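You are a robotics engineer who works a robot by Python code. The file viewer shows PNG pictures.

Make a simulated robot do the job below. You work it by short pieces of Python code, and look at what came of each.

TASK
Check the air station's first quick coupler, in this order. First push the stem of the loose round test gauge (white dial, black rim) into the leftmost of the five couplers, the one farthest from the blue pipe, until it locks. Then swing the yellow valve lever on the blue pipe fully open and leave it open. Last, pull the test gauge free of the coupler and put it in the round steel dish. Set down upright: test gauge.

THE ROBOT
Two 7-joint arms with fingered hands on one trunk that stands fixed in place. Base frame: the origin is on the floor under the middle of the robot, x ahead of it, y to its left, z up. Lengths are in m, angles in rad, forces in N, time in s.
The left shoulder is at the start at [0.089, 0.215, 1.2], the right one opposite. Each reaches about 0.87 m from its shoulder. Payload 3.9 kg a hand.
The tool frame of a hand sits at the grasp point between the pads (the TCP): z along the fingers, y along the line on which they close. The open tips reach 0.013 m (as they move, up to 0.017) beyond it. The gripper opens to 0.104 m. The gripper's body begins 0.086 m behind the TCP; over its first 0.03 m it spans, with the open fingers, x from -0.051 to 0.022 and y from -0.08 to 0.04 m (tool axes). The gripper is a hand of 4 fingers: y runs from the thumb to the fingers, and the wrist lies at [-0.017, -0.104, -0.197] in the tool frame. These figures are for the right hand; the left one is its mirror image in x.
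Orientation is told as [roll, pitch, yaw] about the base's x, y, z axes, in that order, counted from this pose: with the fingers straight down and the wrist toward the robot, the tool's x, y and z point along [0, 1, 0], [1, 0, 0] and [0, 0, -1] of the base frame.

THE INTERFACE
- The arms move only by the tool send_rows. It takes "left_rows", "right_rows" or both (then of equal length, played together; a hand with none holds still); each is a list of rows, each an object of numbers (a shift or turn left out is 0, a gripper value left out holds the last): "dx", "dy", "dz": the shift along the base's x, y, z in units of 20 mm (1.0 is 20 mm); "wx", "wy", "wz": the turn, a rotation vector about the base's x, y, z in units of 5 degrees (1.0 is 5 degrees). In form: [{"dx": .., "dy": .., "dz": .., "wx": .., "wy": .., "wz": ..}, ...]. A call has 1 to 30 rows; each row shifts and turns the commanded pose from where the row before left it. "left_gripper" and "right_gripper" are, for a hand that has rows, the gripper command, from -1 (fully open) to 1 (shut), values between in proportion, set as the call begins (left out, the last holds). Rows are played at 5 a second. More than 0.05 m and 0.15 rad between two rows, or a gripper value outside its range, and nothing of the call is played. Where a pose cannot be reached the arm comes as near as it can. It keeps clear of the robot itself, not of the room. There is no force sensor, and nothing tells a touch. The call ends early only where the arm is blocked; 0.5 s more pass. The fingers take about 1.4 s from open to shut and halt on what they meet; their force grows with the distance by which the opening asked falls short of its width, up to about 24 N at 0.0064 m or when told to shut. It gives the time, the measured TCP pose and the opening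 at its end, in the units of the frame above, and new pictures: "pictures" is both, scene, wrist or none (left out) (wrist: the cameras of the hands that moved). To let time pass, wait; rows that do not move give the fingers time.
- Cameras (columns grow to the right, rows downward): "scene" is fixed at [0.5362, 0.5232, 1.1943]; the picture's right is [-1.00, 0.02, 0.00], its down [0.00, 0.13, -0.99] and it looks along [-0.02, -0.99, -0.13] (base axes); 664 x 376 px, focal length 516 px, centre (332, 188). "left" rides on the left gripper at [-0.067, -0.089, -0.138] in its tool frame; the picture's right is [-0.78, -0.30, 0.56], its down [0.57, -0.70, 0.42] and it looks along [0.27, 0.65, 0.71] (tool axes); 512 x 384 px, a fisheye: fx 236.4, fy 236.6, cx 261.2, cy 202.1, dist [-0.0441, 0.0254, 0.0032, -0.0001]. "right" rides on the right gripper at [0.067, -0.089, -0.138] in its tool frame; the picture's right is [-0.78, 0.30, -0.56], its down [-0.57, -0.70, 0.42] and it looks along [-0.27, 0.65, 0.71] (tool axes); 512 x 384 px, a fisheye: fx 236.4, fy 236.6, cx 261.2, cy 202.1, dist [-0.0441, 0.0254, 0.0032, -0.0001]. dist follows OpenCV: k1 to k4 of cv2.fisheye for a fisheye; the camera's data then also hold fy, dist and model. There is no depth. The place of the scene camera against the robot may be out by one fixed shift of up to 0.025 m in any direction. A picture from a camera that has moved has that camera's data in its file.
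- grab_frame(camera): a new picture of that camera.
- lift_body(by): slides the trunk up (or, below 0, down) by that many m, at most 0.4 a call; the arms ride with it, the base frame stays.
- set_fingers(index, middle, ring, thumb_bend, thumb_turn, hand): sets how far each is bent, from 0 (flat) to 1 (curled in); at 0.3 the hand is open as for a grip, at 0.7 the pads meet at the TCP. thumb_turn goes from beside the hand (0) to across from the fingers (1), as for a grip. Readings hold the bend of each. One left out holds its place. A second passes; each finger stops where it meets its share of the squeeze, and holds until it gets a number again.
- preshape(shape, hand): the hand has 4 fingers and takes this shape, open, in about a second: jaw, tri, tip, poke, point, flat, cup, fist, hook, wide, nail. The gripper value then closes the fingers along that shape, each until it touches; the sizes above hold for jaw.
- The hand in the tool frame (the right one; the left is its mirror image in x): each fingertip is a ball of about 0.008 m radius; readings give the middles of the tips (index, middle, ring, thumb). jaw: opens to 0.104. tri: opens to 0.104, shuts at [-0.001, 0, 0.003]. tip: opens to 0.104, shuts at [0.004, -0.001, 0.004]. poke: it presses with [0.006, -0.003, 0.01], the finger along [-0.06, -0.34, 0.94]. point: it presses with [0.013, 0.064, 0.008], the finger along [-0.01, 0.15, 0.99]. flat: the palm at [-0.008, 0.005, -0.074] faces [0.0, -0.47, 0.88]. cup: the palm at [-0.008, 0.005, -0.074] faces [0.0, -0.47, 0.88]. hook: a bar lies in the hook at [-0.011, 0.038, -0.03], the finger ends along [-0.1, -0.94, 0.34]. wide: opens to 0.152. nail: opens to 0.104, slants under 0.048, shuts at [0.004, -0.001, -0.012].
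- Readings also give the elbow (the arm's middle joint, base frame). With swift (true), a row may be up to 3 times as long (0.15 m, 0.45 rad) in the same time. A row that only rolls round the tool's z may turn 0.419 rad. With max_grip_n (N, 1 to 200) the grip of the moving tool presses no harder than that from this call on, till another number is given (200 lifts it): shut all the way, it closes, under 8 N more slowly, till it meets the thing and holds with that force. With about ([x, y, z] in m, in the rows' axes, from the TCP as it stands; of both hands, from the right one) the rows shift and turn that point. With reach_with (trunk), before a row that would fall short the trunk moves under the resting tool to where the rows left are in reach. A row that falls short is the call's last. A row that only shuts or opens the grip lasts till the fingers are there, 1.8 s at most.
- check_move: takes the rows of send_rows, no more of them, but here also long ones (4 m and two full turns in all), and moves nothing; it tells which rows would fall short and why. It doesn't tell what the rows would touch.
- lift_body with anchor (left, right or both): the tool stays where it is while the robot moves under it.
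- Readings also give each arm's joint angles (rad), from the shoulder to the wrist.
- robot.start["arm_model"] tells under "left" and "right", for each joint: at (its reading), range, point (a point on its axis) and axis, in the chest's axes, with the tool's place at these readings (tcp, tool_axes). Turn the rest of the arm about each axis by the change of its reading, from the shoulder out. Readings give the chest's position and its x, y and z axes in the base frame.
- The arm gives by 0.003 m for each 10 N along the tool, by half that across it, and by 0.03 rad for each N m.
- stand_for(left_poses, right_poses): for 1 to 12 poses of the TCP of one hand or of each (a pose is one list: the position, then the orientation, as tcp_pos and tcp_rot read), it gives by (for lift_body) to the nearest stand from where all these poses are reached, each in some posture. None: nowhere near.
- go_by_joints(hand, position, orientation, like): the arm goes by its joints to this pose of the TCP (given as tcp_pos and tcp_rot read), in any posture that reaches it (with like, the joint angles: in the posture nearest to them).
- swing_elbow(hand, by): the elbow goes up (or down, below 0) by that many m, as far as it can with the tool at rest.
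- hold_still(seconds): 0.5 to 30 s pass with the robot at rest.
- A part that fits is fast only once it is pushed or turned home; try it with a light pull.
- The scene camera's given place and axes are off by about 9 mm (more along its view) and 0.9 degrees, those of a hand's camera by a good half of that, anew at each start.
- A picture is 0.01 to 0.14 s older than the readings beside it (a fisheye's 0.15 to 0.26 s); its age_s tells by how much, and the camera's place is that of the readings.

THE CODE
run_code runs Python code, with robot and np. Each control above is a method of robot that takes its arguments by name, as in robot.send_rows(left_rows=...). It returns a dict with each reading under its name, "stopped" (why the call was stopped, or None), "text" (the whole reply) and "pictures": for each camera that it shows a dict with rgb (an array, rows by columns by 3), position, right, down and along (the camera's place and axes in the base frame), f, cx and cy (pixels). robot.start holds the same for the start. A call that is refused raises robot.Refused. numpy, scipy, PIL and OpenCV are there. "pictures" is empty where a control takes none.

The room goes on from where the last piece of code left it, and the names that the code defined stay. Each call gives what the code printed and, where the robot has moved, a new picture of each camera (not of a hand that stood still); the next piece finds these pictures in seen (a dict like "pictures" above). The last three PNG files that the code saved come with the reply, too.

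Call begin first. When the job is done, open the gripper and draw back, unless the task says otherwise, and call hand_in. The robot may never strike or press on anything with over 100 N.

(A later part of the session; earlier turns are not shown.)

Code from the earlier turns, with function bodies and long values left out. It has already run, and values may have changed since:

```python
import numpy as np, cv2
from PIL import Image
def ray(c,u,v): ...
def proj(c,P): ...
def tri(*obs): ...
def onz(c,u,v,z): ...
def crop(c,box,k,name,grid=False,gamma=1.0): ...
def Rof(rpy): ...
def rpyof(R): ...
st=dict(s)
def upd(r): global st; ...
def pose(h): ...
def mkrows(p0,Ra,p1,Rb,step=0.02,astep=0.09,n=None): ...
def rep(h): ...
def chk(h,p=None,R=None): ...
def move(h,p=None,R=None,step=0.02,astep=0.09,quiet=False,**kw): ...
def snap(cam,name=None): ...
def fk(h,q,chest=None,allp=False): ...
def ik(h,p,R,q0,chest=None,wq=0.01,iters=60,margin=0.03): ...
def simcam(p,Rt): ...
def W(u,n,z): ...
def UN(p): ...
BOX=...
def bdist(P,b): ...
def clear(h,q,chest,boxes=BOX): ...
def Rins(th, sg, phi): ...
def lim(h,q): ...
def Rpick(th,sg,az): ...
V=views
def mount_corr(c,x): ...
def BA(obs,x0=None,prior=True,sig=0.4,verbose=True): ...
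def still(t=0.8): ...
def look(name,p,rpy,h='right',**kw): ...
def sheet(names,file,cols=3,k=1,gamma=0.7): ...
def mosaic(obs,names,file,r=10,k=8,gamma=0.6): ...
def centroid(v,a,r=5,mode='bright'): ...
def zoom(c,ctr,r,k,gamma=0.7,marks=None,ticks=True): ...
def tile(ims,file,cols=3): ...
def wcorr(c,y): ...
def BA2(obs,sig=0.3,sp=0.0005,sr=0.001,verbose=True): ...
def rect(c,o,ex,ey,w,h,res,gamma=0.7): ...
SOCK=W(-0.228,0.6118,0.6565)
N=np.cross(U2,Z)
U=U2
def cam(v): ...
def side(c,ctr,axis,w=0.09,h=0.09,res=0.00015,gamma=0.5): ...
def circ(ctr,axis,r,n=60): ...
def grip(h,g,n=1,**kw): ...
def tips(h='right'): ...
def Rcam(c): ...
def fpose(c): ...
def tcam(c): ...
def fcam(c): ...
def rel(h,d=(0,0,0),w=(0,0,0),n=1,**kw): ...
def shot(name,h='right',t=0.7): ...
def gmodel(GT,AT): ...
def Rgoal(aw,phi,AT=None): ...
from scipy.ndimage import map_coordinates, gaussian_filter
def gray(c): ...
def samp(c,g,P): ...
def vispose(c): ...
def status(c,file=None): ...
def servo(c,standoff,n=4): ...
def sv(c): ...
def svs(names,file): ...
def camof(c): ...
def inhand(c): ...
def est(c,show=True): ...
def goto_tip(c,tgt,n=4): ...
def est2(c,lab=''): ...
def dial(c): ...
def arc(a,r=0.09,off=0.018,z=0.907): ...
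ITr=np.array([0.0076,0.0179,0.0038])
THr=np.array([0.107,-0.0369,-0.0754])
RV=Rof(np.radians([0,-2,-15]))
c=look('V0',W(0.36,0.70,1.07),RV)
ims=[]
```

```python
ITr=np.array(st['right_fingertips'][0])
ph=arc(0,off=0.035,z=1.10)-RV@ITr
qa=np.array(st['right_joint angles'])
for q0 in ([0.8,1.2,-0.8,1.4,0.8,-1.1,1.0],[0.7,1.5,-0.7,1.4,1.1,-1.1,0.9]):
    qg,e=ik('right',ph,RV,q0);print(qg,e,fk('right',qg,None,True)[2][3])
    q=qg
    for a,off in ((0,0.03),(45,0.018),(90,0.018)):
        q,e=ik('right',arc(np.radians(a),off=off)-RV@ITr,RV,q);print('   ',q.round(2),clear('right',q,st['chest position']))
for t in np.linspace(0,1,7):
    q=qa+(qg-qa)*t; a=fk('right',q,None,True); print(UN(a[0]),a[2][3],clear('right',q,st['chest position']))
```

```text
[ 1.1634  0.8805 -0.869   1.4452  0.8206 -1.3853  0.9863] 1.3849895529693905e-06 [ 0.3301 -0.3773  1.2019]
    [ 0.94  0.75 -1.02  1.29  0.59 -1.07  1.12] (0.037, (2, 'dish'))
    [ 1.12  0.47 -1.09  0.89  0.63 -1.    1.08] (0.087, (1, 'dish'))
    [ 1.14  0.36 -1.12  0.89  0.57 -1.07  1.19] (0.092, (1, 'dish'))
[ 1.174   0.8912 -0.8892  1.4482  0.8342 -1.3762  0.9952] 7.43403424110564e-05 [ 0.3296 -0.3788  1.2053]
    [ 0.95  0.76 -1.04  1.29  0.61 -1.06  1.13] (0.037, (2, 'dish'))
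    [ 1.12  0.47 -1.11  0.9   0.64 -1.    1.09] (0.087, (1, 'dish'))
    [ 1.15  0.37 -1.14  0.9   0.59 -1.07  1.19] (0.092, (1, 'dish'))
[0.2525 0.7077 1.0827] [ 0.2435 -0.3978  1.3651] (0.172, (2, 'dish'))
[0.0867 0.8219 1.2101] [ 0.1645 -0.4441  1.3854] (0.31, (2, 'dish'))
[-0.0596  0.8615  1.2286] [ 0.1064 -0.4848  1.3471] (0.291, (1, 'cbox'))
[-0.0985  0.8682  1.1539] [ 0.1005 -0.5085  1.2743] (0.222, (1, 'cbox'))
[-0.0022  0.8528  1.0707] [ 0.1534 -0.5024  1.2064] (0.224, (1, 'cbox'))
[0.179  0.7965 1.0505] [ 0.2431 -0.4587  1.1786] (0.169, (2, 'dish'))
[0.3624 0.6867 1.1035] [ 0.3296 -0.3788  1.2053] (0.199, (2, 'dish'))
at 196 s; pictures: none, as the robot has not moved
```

```python
r=upd(robot.swing_elbow(hand='right',by=-0.13));rep('right');print(r['text'][:300])
print(clear('right',st['right_joint angles'],st['chest position']))
r=chk('right',arc(0,off=0.035,z=1.0)-RV@ITr,RV)
```

```text
right t 198.2 pos [0.678, -0.3241, 1.0822] rot [-0.003, 0.016, -0.261] w 0.1259 stop None 
   q [-1.154, 2.56, 0.983, 1.553, 1.517, -0.777, 1.086] elbow [0.2445, -0.3997, 1.3644]
time: 198.2
left_tcp_pos: [0.4184, 0.1662, 1.3615]
left_tcp_rot: [0.001, -0.001, -0.001]
left_width: 0.0967
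left_shape: jaw
left_bend: [0.3, 0.3, 0.3, 0.35, 0.98]
left_fingertips: [[-0.0121, 0.0595, 0.0027], [0.0112, 0.06, 0.0038], [0.0346, 0.0597, 0.0012], [0.0008, -0.0601, 0.0005]]
left_joint angl
(0.172, (2, 'dish'))
right hand would fall short: row 1, 2, 3, 4 (row 1: joint 1, 2 at its end (1 is at the shoulder); short by 0.033 m and 0.017 rad; another posture of the arm reaches the last pose; with reach_with the robot looks for a place from which the rows are in reach)
right fingertips at the last pose, as now bent (base frame): [[0.761, -0.228, 1.0], [0.73, -0.239, 1.059], [0.723, -0.257, 1.065], [0.736, -0.118, 1.084]]
at 198 s; pictures: scene
```

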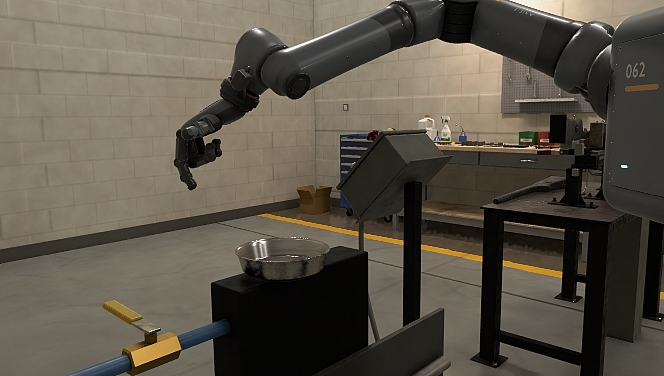

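```python
qa=np.array(st['right_joint angles']);pa=pose('right')[0]
for pt in ([0.55,-0.55,1.15],[0.50,-0.62,1.15],[0.58,-0.58,1.15]):
    pt=np.array(pt);qg,e=ik('right',pt,RV,[0.6,1.3,-0.3,1.5,1.3,-1.3,0.5]);print(pt,qg.round(2),e,fk('right',qg,None,True)[2][3])
    dev=[];cl=[];zz=[]
    for t in np.linspace(0,1,11):
        q=qa+(qg-qa)*t;a=fk('right',q)[0];s_=np.clip((a-pa)@(pt-pa)/((pt-pa)@(pt-pa)),0,1);dev.append(np.linalg.norm(a-pa-s_*(pt-pa)));cl.append(clear('right',q,st['chest position'])[0]);zz.append(a[2])
    print('   dev',max(dev),'clear',min(cl),'zmin',min(zz))
```

```text
[ 0.55 -0.55  1.15] [-0.07  1.69  0.24  1.74  1.42 -1.11  0.49] 3.7873507002860903e-06 [ 0.0944 -0.5098  1.2687]
   dev 0.07229024629434264 clear 0.172 zmin 1.0827060220184186
[ 0.5  -0.62  1.15] [-0.26  1.53  0.56  1.65  1.4  -1.22  0.25] 4.598738858553474e-05 [ 0.068  -0.5136  1.2284]
   dev 0.09296549902245517 clear 0.172 zmin 1.0827060220184186
[ 0.58 -0.58  1.15] [ 0.35  1.57 -0.08  1.55  1.34 -1.19  0.37] 4.477904267898797e-05 [ 0.136  -0.5072  1.2406]
   dev 0.100254079602654 clear 0.172 zmin 1.0827060220184186
at 198 s; pictures: none, as the robot has not moved
```

```python
def gbj(h,p,R,like):
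    r=upd(robot.go_by_joints(hand=h,position=[float(v) for v in p],orientation=[float(v) for v in rpyof(R)],like=[float(v) for v in like]));rep(h);return r
def jpath(h,p,R,qg):
    qa=np.array(st[h+'_joint angles']);pa=pose(h)[0];dev=[];cl=[];zz=[]
    for t in np.linspace(0,1,15):
        q=qa+(qg-qa)*t;a=fk(h,q)[0];s_=np.clip((a-pa)@(p-pa)/max((p-pa)@(p-pa),1e-9),0,1);dev.append(np.linalg.norm(a-pa-s_*(p-pa)));cl.append(clear(h,q,st['chest position'])[0]);zz.append(a[2])
    print('dev',round(max(dev),3),'clear',min(cl),'zmin',round(min(zz),3));return max(dev),min(cl),min(zz)
gbj('right',pt,RV,qg)
ph=arc(0,off=0.035,z=1.09)-RV@ITr
qg,e=ik('right',ph,RV,[1.17,0.95,-0.95,1.45,0.85,-1.35,1.0]);print(qg,e)
d_,c_,z_=jpath('right',ph,RV,qg)
if d_<0.15 and c_>0.1 and z_>1.04: gbj('right',ph,RV,qg)
```

```text
right t 203.5 pos [0.5805, -0.5803, 1.1498] rot [-0.003, -0.035, -0.263] w 0.1259 stop None 
   q [0.356, 1.546, -0.063, 1.552, 1.323, -1.21, 0.363] elbow [0.1392, -0.5083, 1.235]
[ 1.185   0.9122 -0.9427  1.4561  0.8537 -1.3408  1.023 ] 4.468149165254754e-06
dev 0.054 clear 0.172 zmin 1.073
right t 205.7 pos [0.7412, -0.2316, 1.0931] rot [0.002, -0.035, -0.263] w 0.1259 stop None 
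   q [1.183, 0.911, -0.937, 1.457, 0.852, -1.344, 1.023] elbow [0.3303, -0.3812, 1.2097]
at 206 s; pictures: scene, right
```

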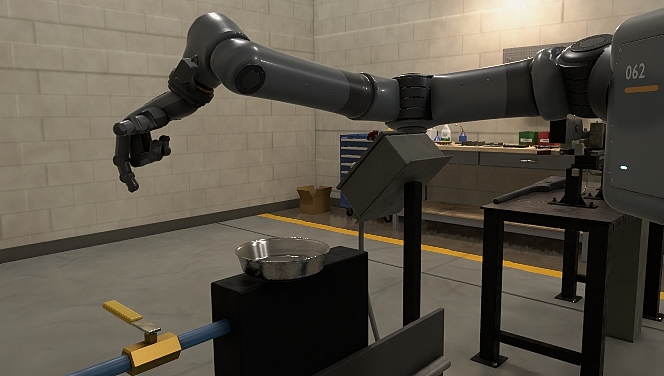

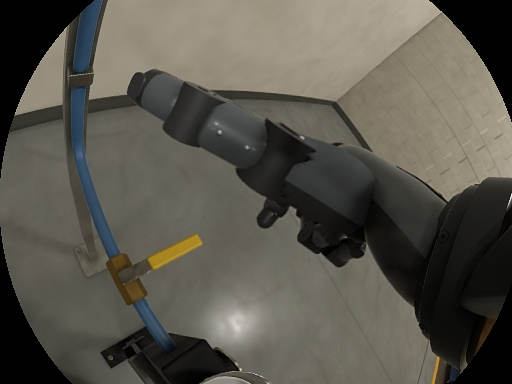

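```python
move('right',arc(0,off=0.032,z=0.97)-RV@ITr,RV)
cl=clear('right',st['right_joint angles'],st['chest position']);print(cl)
if cl[0]>0.07:
    c=look('V1',arc(0,off=0.030,z=0.906)-RV@ITr,RV,step=0.012)
    print(clear('right',st['right_joint angles'],st['chest position']));tips()
    crop(snap('scene'),(60,140,360,376),4,'a.png',gamma=0.7)
```

```text
right t 209.4 pos [0.7433, -0.2284, 0.9745] rot [0.002, -0.035, -0.263] w 0.1259 stop None 
   q [1.019, 0.831, -1.002, 1.396, 0.691, -1.169, 1.1] elbow [0.3176, -0.379, 1.1557]
(0.082, (2, 'dish'))
right t 211.9 pos [0.7436, -0.2294, 0.9106] rot [-0.006, -0.035, -0.26] w 0.1259 stop None 
   q [0.949, 0.761, -1.042, 1.3, 0.602, -1.066, 1.133] elbow [0.3149, -0.3653, 1.1283]
(0.036, (2, 'dish'))
fingers w 0.1259 bend [0.62, 1.0, 1.0, 0.38, 0.0] tips [[0.0087, 0.0179, 0.0041], [-0.0104, -0.007, -0.0561], [-0.0297, -0.0092, -0.0628], [0.1077, -0.033, -0.0824]]
at 212 s; pictures: scene, right, a.png
```

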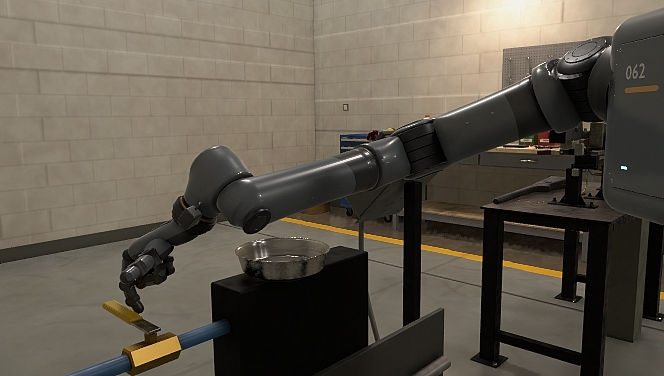

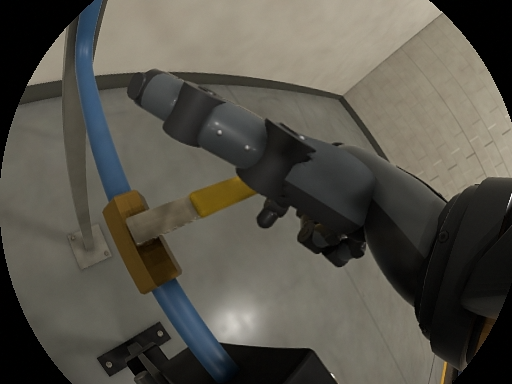

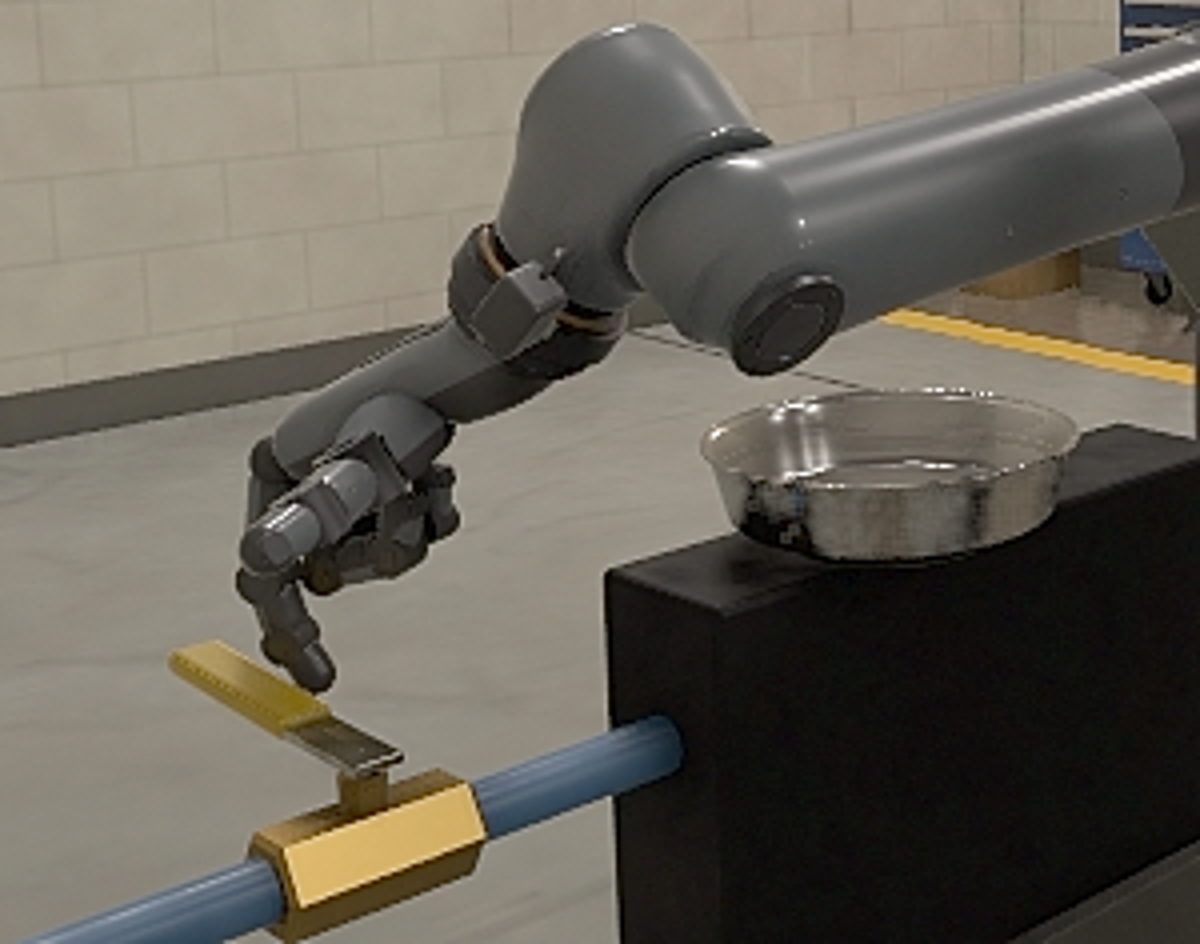

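```python
def lever(c,file=None):
    t=rect(fcam(c),W(0.454,0.648,0.915),U,-N,0.2,0.2,0.00025,1.0)
    f=t.astype(float);m=(f[...,0]>110)&(f[...,1]>0.68*f[...,0])&(f[...,2]<0.42*f[...,1])
    ys,xs=np.nonzero(m);u=0.454+(xs-400)*0.00025-0.414;n=0.648-(ys-400)*0.00025-0.608;k=np.hypot(u,n)>0.04
    ang=np.degrees(np.arctan2(u[k].mean(),n[k].mean())) if k.sum()>50 else None
    cv2.line(t,(240,560),(240,0),(255,0,0),1);cv2.line(t,(0,560),(800,560),(255,0,0),1)
    if file:Image.fromarray(t).save(file)
    return ang,int(k.sum()),t
def fingertip(): p,Rt=pose('right');return p+Rt@np.array(st['right_fingertips'][0])
print(lever(V['V1'])[:2])
cur=arc(0,off=0.030,z=0.906)
def path_to(pts):
    global cur
    rows=[]
    for P in pts:
        d=(P-cur)/0.02;rows.append(dict(dx=float(d[0]),dy=float(d[1]),dz=float(d[2])));cur=P
    r=upd(robot.send_rows(right_rows=rows))
    if r['stopped']:print('STOP',r['text'])
path_to([arc(0,off=o,z=0.905) for o in(0.026,0.022,0.019)]+[arc(np.radians(a),off=0.019,z=0.905) for a in(1.5,3,4.5,6)])
c=shot('V2');a=lever(c,'a.png');print(a[:2],'finger lag mm',(UN(fingertip()-cur)*1000).round(1));tips()
```

```text
(np.float64(2.492923669203947), 2049)
(np.float64(10.850367119038125), 1988) finger lag mm [-4.1 -0.5  1. ]
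fingers w 0.1241 bend [0.66, 1.0, 1.0, 0.38, 0.0] tips [[0.0077, 0.0151, 0.0024], [-0.0104, -0.007, -0.0561], [-0.0297, -0.0092, -0.0628], [0.1077, -0.033, -0.0824]]
at 217 s; pictures: scene, right, a.png
```

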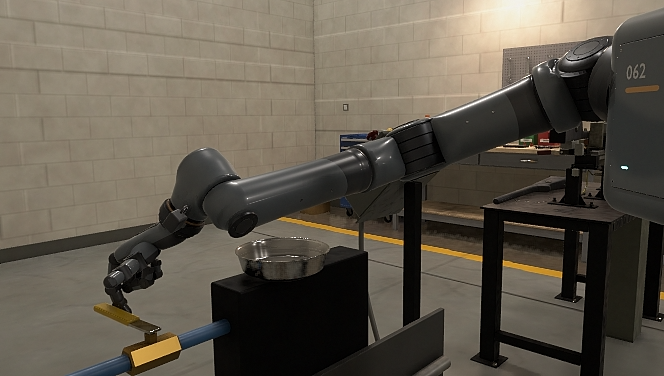

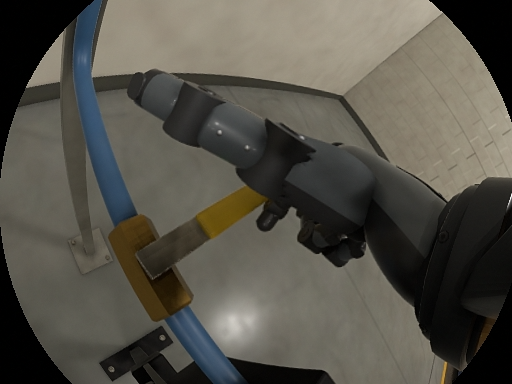

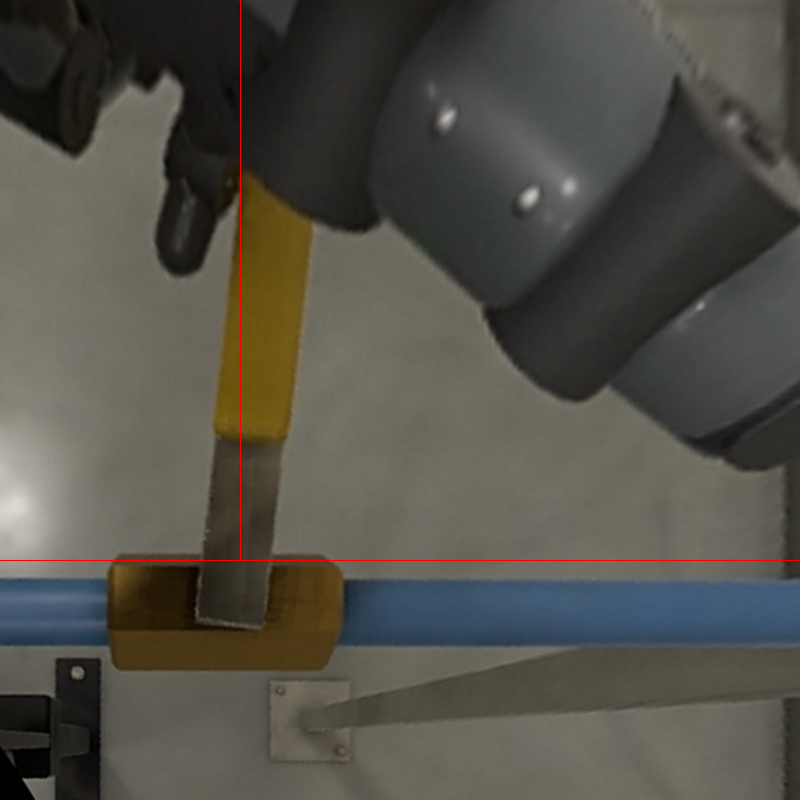

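```python
path_to([arc(np.radians(a),off=0.019,z=0.905) for a in np.arange(9,46,3)])
c=shot('V3');t1=lever(c)[2];lag=UN(fingertip()-cur)*1000;print('lag',lag.round(1),clear('right',st['right_joint angles'],st['chest position']));tips();rep('right')
t2=np.zeros_like(t1)
if np.linalg.norm(lag)<12:
    path_to([arc(np.radians(a),off=0.019,z=0.905) for a in np.arange(48,82,3)])
    c=shot('V4');t2=lever(c)[2];lag=UN(fingertip()-cur)*1000;print('lag',lag.round(1),clear('right',st['right_joint angles'],st['chest position']));tips();rep('right')
tile([t1,t2],'a.png',2)
```

```text
lag [-3.4  5.   0.9] (0.085, (1, 'dish'))
fingers w 0.126 bend [0.62, 1.0, 1.0, 0.38, 0.0] tips [[0.0082, 0.0195, 0.0032], [-0.0104, -0.007, -0.0561], [-0.0297, -0.0092, -0.0628], [0.1077, -0.033, -0.0824]]
right t 222.7 pos [0.7922, -0.1673, 0.9084] rot [-0.008, -0.037, -0.27] w 0.126 stop None 
   q [1.121, 0.478, -1.114, 0.894, 0.639, -1.0, 1.094] elbow [0.3562, -0.2764, 1.1391]
lag [-1.1  9.1 -1. ] (0.088, (1, 'dish'))
fingers w 0.1277 bend [0.57, 1.0, 1.0, 0.38, 0.0] tips [[0.0088, 0.0241, 0.0041], [-0.0104, -0.007, -0.0561], [-0.0297, -0.0092, -0.0628], [0.1077, -0.033, -0.0824]]
right t 226.7 pos [0.7863, -0.1113, 0.9073] rot [-0.012, -0.036, -0.271] w 0.1277 stop None 
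   q [1.154, 0.367, -1.127, 0.848, 0.595, -1.049, 1.161] elbow [0.3582, -0.2446, 1.1354]
at 227 s; pictures: scene, right, a.png
```

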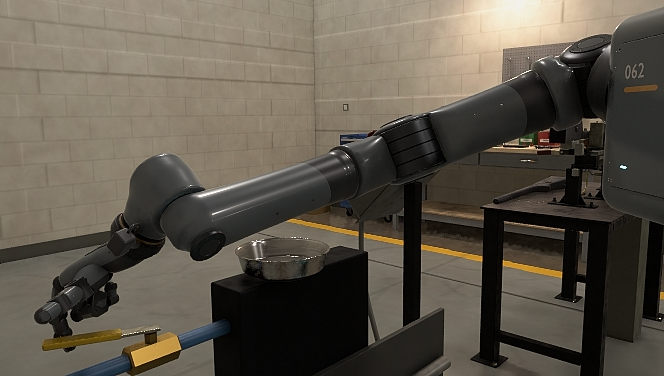

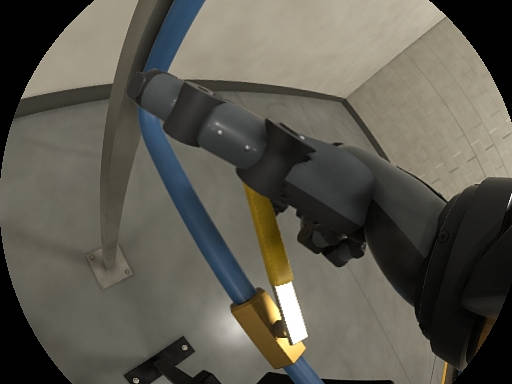

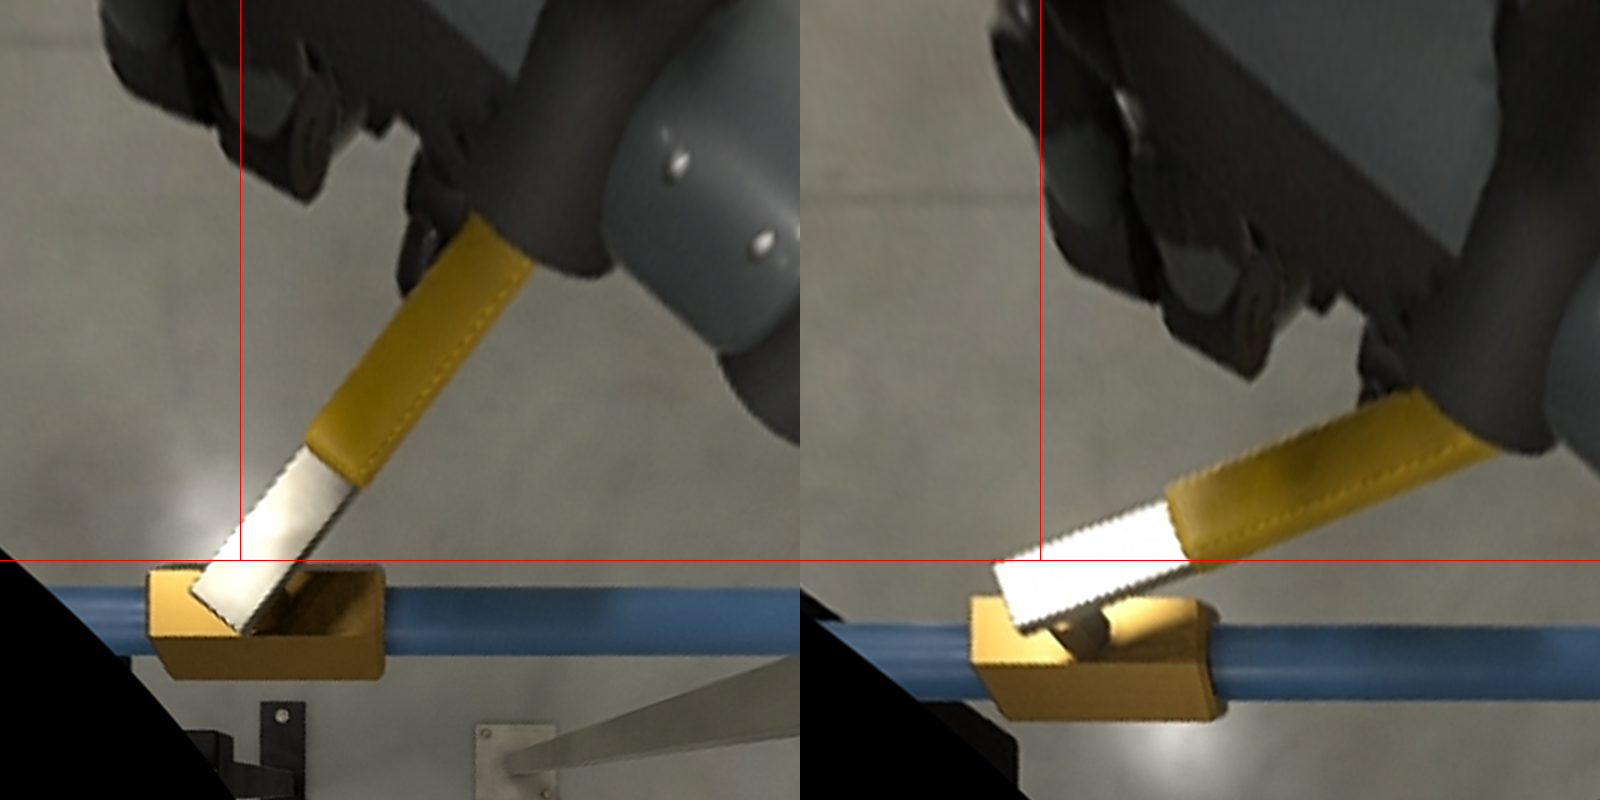

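```python
def langle(t):
    f=t.astype(float);m=(f[...,0]>70)&(f[...,1]>0.7*f[...,0])&(f[...,2]<0.3*f[...,1])
    xs=[];ys=[]
    for x in range(430,620,5):
        y=np.nonzero(m[:,x])[0]
        if len(y)>40: xs.append(x);ys.append((y.min()+y.max())/2)
    return round(90+np.degrees(np.arctan(np.polyfit(xs,ys,1)[0])),1) if len(xs)>8 else None
print(langle(t2))
path_to([arc(np.radians(a),off=0.019,z=0.905) for a in (84,87,90)]+[arc(np.pi/2,off=o,z=0.905) for o in(0.015,0.011)])
ts=[]
for o in (None,0.006,0.002,-0.002):
    if o is not None: path_to([arc(np.pi/2,off=o+0.002,z=0.905),arc(np.pi/2,off=o,z=0.905)])
    c=shot('V5',t=0.5);t=lever(c)[2];ts.append(t[300:760]);lag=UN(fingertip()-cur)*1000;print(o,langle(t),'lag',lag.round(1),st['right_bend'][0])
    if lag[1]>14:break
tile(ts,'a.png',2)
```

```text
67.7
None 74.9 lag [ 1.8 12.9 -0.7] 0.54
0.006 74.7 lag [ 1.8 14.6 -2. ] 0.53
at 233 s; pictures: scene, right, a.png
```

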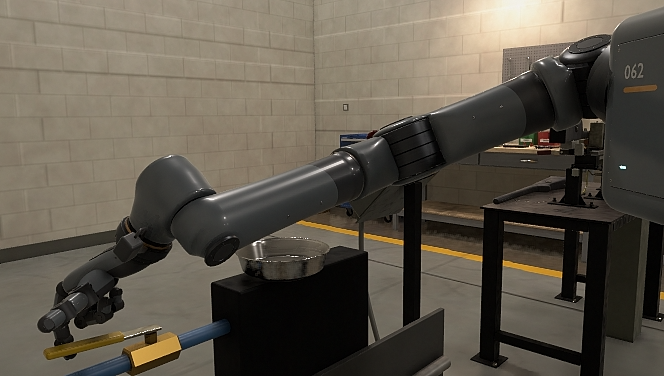

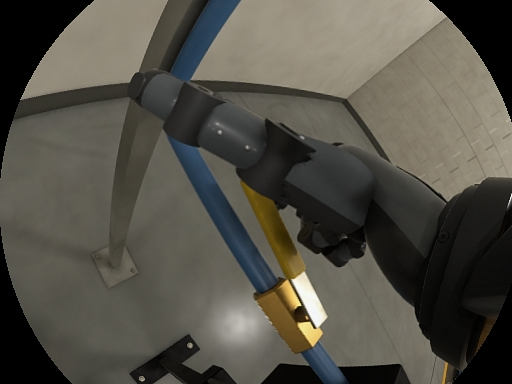

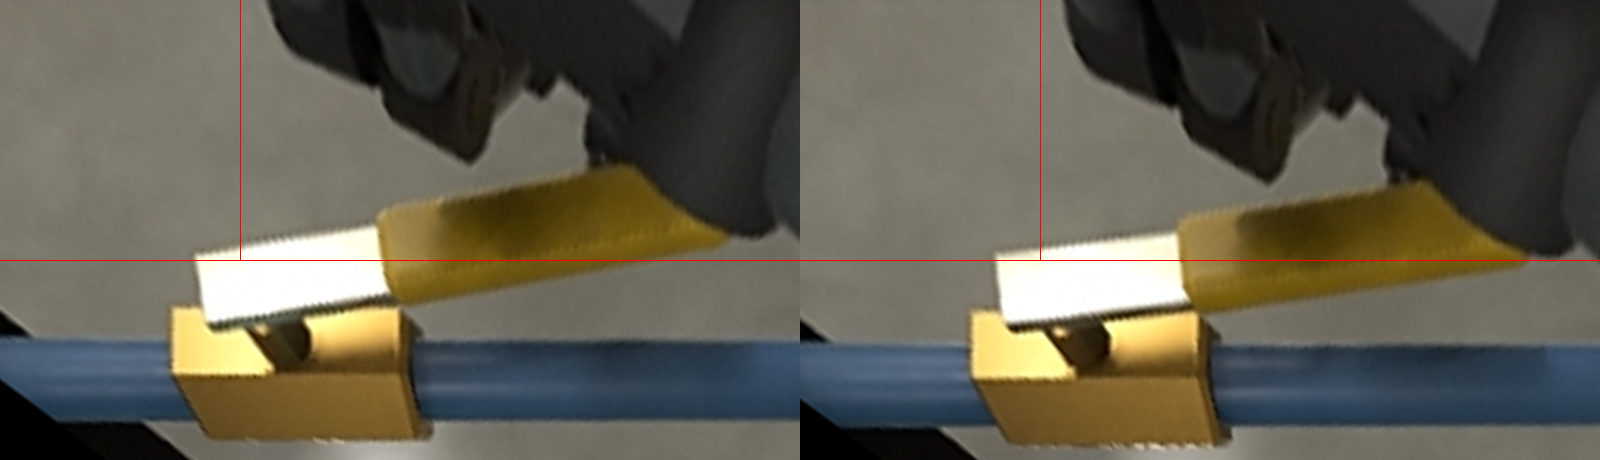

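```python
def langle(t):
    f=gaussian_filter(t.astype(float),(1,1,0));Y=(f[...,0]+f[...,1]-2*f[...,2])/(f.sum(2)+30);m=Y>0.35
    xs=[];y0=[];y1=[]
    for x in range(440,590,5):
        y=np.nonzero(m[:,x])[0]
        if len(y)>30: xs.append(x);y0.append(y.min());y1.append(y.max())
    return [round(float(90+np.degrees(np.arctan(np.polyfit(xs,y,1)[0]))),1) for y in(y0,y1)]
print([langle(t) for t in ts])
ts=[];o=0.006
for i in range(4):
    path_to([arc(np.pi/2,off=o-0.002,z=0.905),arc(np.pi/2,off=o-0.004,z=0.905)]);o-=0.004
    c=shot('V5',t=0.5);t=lever(c)[2];ts.append(t[300:760]);lag=UN(fingertip()-cur)*1000;print(round(o,3),langle(t),'lag',lag.round(1),st['right_bend'][0],st['right_fingertips'][0])
    if lag[1]>22:break
tile(ts,'a.png',2)
```

```text
[[78.4, 79.3], [80.3, 81.5]]
0.002 [83.0, 84.3] lag [ 3.2 14.6 -3.3] 0.53 [0.009, 0.0293, 0.0062]
-0.002 [84.8, 86.4] lag [ 3.3 16.2 -3.3] 0.53 [0.009, 0.0293, 0.0062]
-0.006 [86.6, 88.2] lag [ 3.4 17.2 -3.5] 0.53 [0.009, 0.0293, 0.0062]
-0.01 [85.2, 88.8] lag [ 4.  18.9 -2.3] 0.51 [0.0102, 0.0325, 0.0048]
at 242 s; pictures: scene, right, a.png
```

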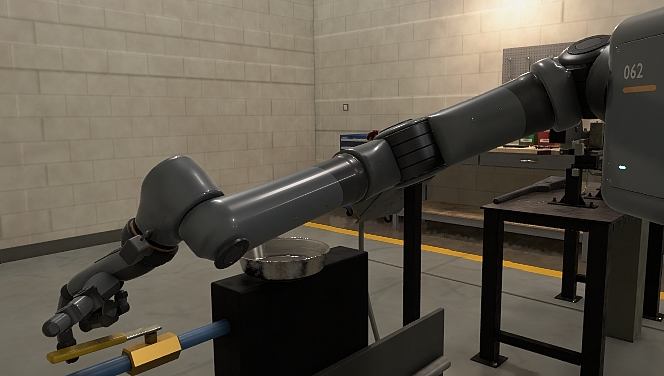

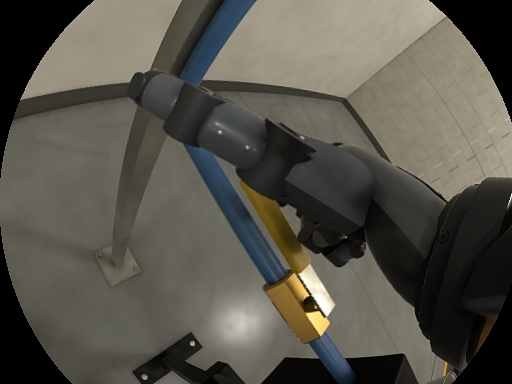

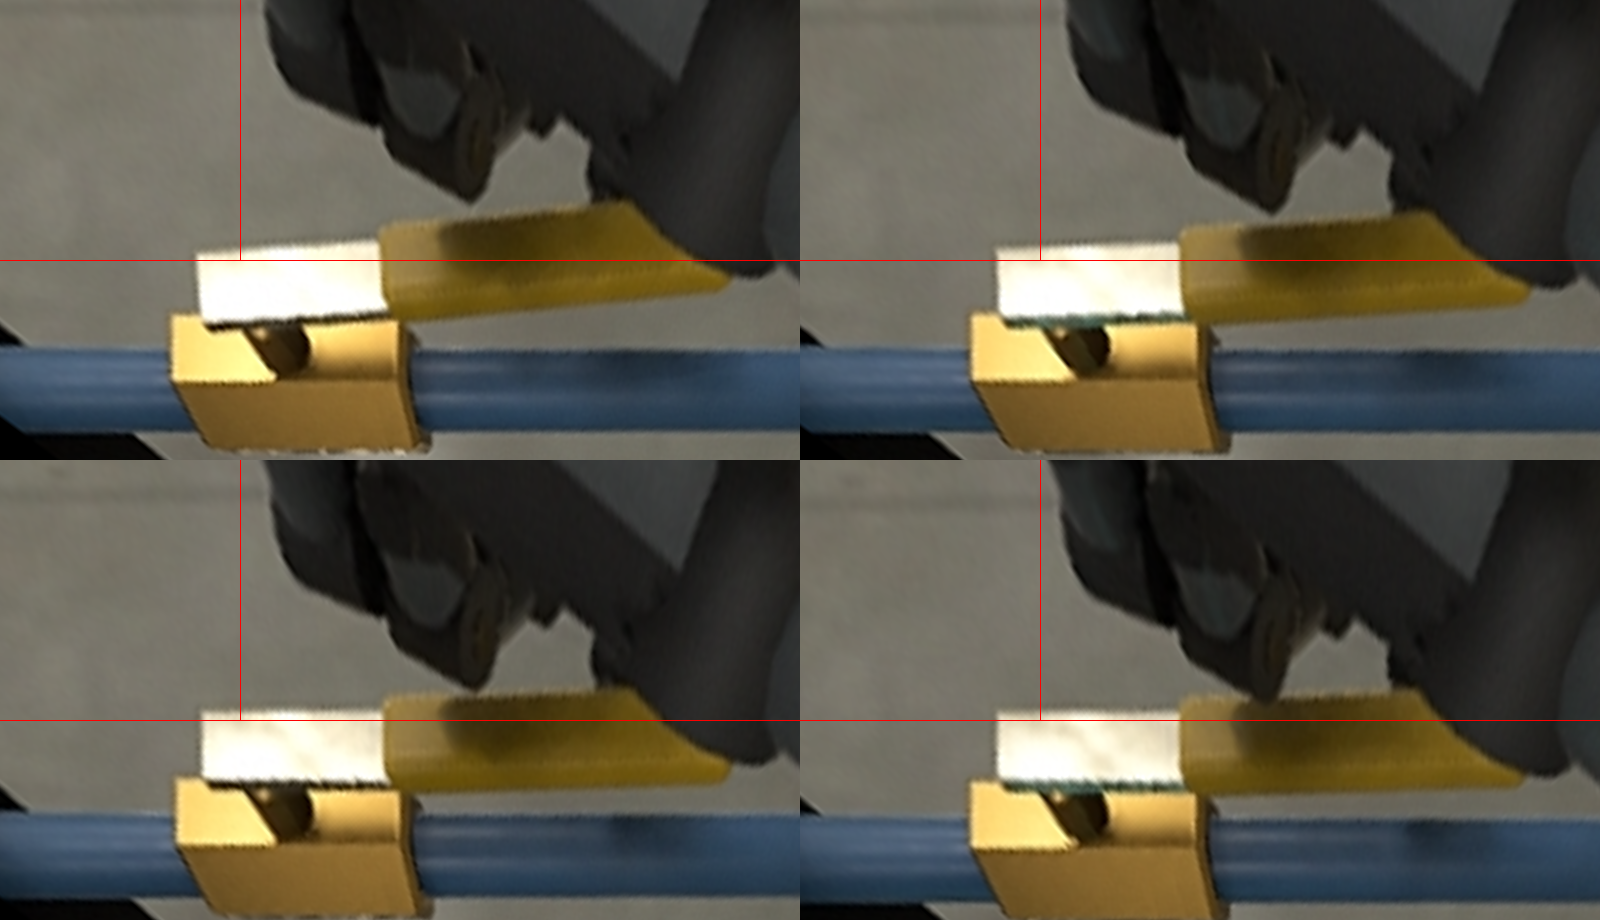

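```python
path_to([arc(np.pi/2,off=o-0.0015,z=0.905),arc(np.pi/2,off=o-0.003,z=0.905)]);o-=0.003
c=shot('V6',t=0.5);t=lever(c)[2];print(langle(t),(UN(fingertip()-cur)*1000).round(1))
path_to([arc(np.pi/2,off=x,z=0.905) for x in np.linspace(o+0.005,0.045,9)])
path_to([arc(np.pi/2,off=0.045,z=z) for z in np.linspace(0.92,1.0,5)])
c=look('V7',W(0.42,0.70,1.05),RV)
print(clear('right',st['right_joint angles'],st['chest position']))
a=lever(c,'a.png');print(langle(a[2]))
```

```text
[81.6, 88.5] [ 4.1 21.2 -1.3]
right t 251.8 pos [0.7904, -0.1991, 1.0487] rot [0.0, -0.033, -0.26] w 0.1276 stop None 
   q [1.227, 0.665, -0.965, 1.117, 0.764, -1.237, 0.96] elbow [0.3561, -0.32, 1.1894]
(0.173, (3, 'vpipe'))
[90.3, 89.9]
at 252 s; pictures: scene, right, a.png
```

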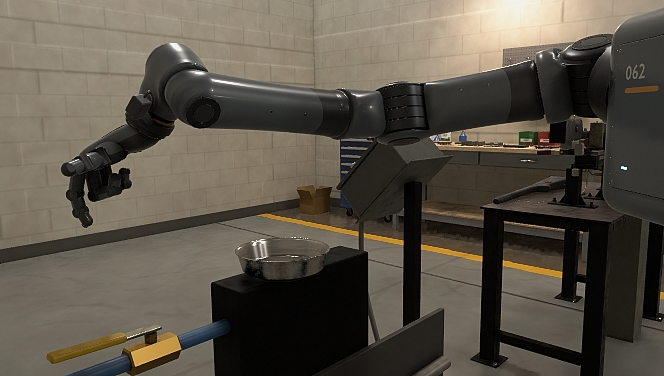

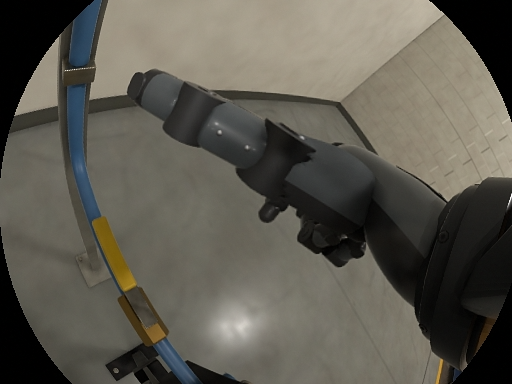

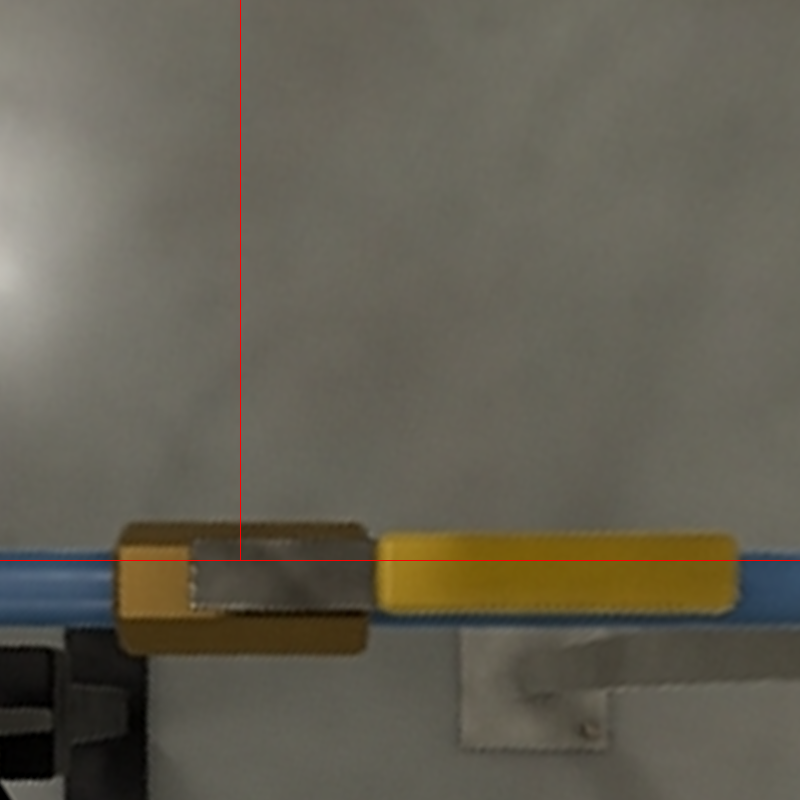

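```python
move('right',W(0.33,0.70,1.08),RV)
r=upd(robot.preshape(shape='tri',hand='right'));still(2.5);tips()
c=look('H0',W(0.24,0.70,1.08),RV)
c=look('H1',W(0.08,0.72,1.06),Rof([0,0.1,-0.2]))
ims=[]
for v in['H0','H1']:
    t=rect(fcam(V[v]),W(0.194,0.591,0.975),U,-N,0.2,0.2,0.0003);cv2.circle(t,(333,333),250,(255,0,0),1);ims.append(t)
t=rect(cam('R0'),W(0.194,0.591,0.975),U,-N,0.2,0.2,0.0003);cv2.circle(t,(333,333),250,(255,0,0),1);ims.append(t)
tile(ims,'a.png',3)
```

```text
right t 255.4 pos [0.7262, -0.2648, 1.0797] rot [0.001, -0.035, -0.261] w 0.1276 stop None 
   q [1.065, 0.97, -0.848, 1.532, 0.822, -1.335, 0.988] elbow [0.3051, -0.4034, 1.1913]
tri w 0.0993 bend [0.32, 0.3, 0.95, 0.32, 0.97] tips [[0.012, 0.0549, 0.0042], [-0.0112, 0.0602, 0.0039], [-0.0301, -0.0067, -0.0531], [-0.0002, -0.0605, 0.001]]
right t 261.2 pos [0.6648, -0.3288, 1.0821] rot [0.0, -0.033, -0.263] w 0.0993 stop None 
   q [0.871, 1.25, -0.731, 1.803, 0.918, -1.297, 0.993] elbow [0.2437, -0.4646, 1.2064]
right t 264.7 pos [0.5622, -0.4536, 1.059] rot [0.002, 0.096, -0.2] w 0.0993 stop None 
   q [0.466, 1.73, -0.508, 1.916, 1.367, -1.018, 0.714] elbow [0.1295, -0.507, 1.2795]
at 265 s; pictures: scene, right
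```

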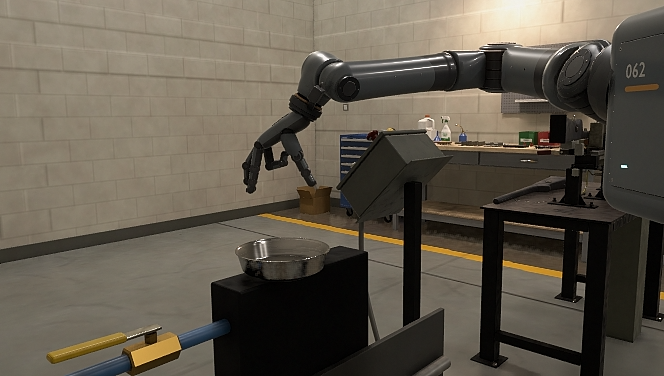

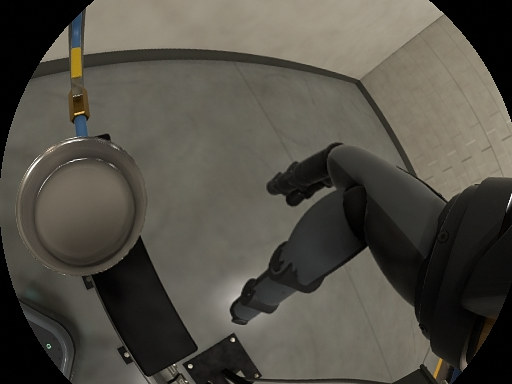

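```python
ims=[]
for c in[fcam(V['H0']),fcam(V['H1']),cam('R0'),cam('A8'),cam('A9'),cam('A10')]:
    t=rect(c,W(0.194,0.591,0.975),U,-N,0.2,0.2,0.0004);cv2.circle(t,(250,250),187,(255,0,0),1);ims.append(t)
tile(ims,'a.png',3)
r=chk('right',W(-0.16,0.71,1.02),Rof([0,0.6,-0.4]))
```

```text
every row is in reach
right fingertips at the last pose, as now bent (base frame): [[0.432, -0.621, 0.985], [0.426, -0.644, 0.983], [0.398, -0.653, 1.068], [0.341, -0.596, 1.053]]
at 267 s; pictures: scene, a.png
```

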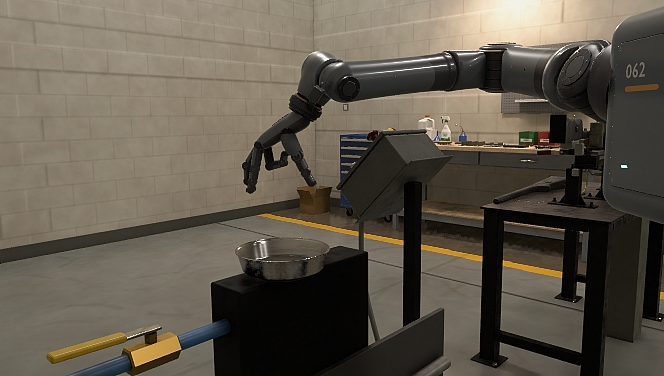

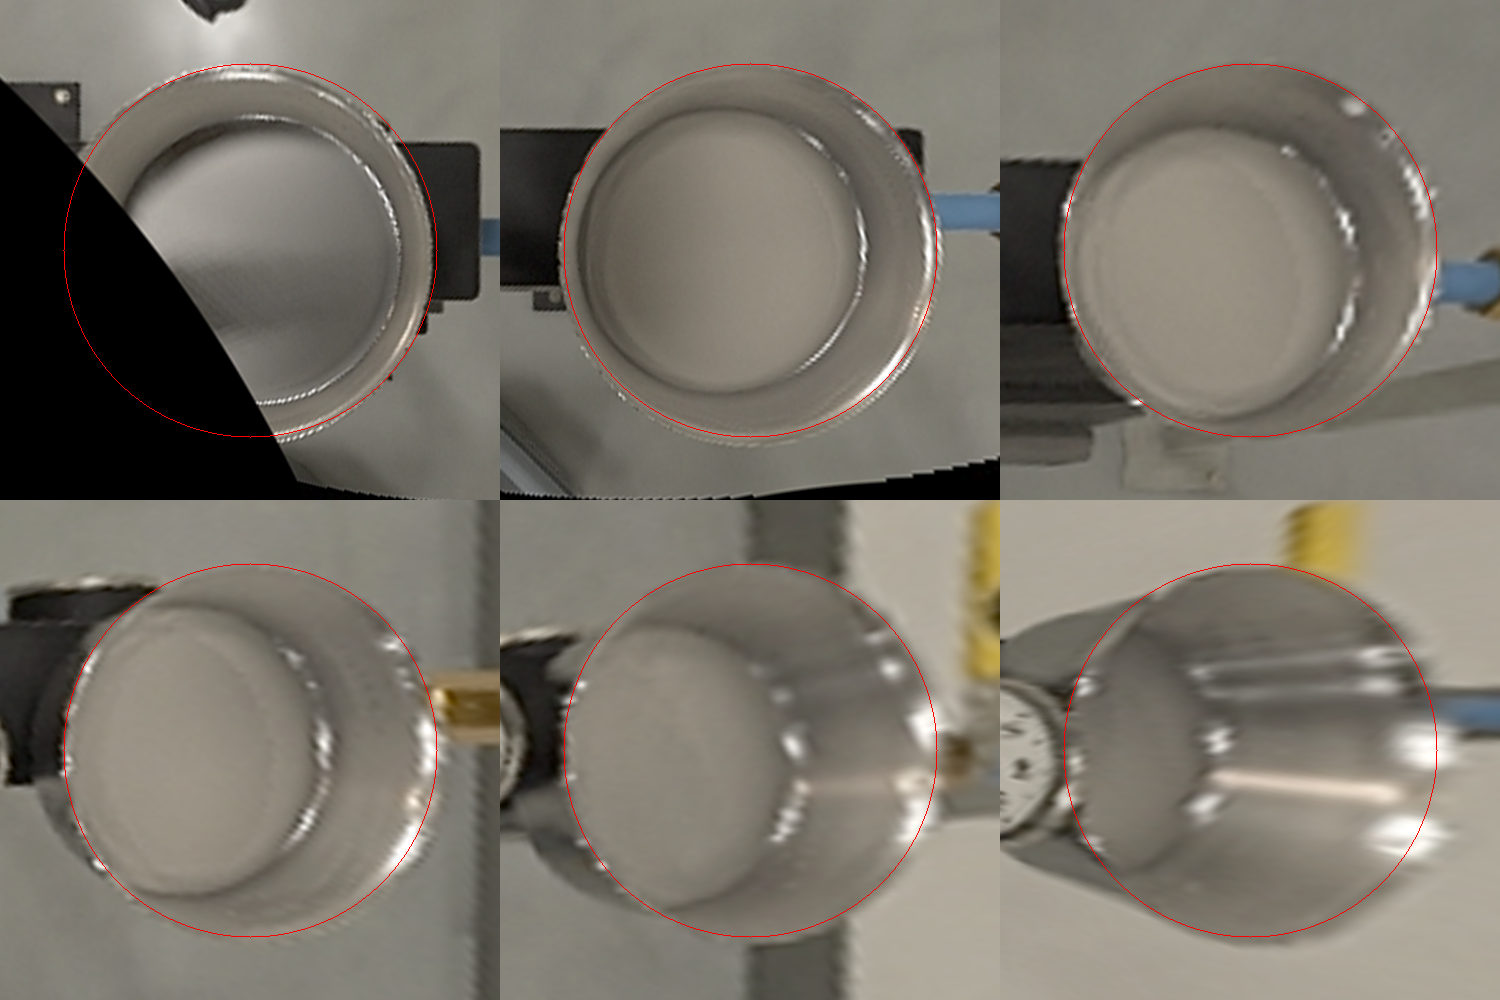

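```python
move('right',W(-0.16,0.71,1.02),Rof([0,0.6,-0.4]))
move('right',W(-0.23,0.705,0.96),Rof([0,1.0,-0.55]))
print(st['chest position'],clear('right',st['right_joint angles'],np.array(st['chest position'])+[0,0,-0.21]))
r=upd(robot.lift_body(by=float(1.022-st['chest position'][2])));rep('right')
c=look('G1',SOCK+W(-0.02,0.09,0.075),[0.0,1.0,-0.55])
tile([dial(V['G0']),dial(c)],'a.png',2);tips()
```

```text
right t 271.9 pos [0.3858, -0.6152, 1.0204] rot [0.009, 0.609, -0.398] w 0.0993 stop None 
   q [0.286, 1.967, -0.634, 1.548, 1.988, -1.23, 0.22] elbow [0.0955, -0.4932, 1.3262]
right t 273.5 pos [0.3335, -0.662, 0.959] rot [0.001, 0.992, -0.547] w 0.0993 stop None 
   q [0.49, 1.511, -0.693, 0.96, 1.717, -1.719, 0.091] elbow [0.1557, -0.4996, 1.2202]
[0.0003, 0.0007, 1.2277] (0.11, (1, 'cbox'))
right t 276.7 pos [0.3339, -0.6603, 0.7533] rot [-0.001, 0.99, -0.547] w 0.0993 stop None 
   q [0.515, 1.527, -0.744, 0.965, 1.747, -1.705, 0.091] elbow [0.1572, -0.503, 1.0173]
right t 278.5 pos [0.3273, -0.6691, 0.7326] rot [-0.009, 0.999, -0.553] w 0.0993 stop None 
   q [0.52, 1.47, -0.759, 0.881, 1.71, -1.688, 0.044] elbow [0.163, -0.4987, 1.0013]
tri w 0.0993 bend [0.32, 0.3, 0.95, 0.32, 0.98] tips [[0.0118, 0.0558, 0.0038], [-0.0112, 0.0602, 0.0039], [-0.0301, -0.0067, -0.0531], [-0.0002, -0.0605, 0.001]]
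at 279 s; pictures: scene, right, left, a.png
```

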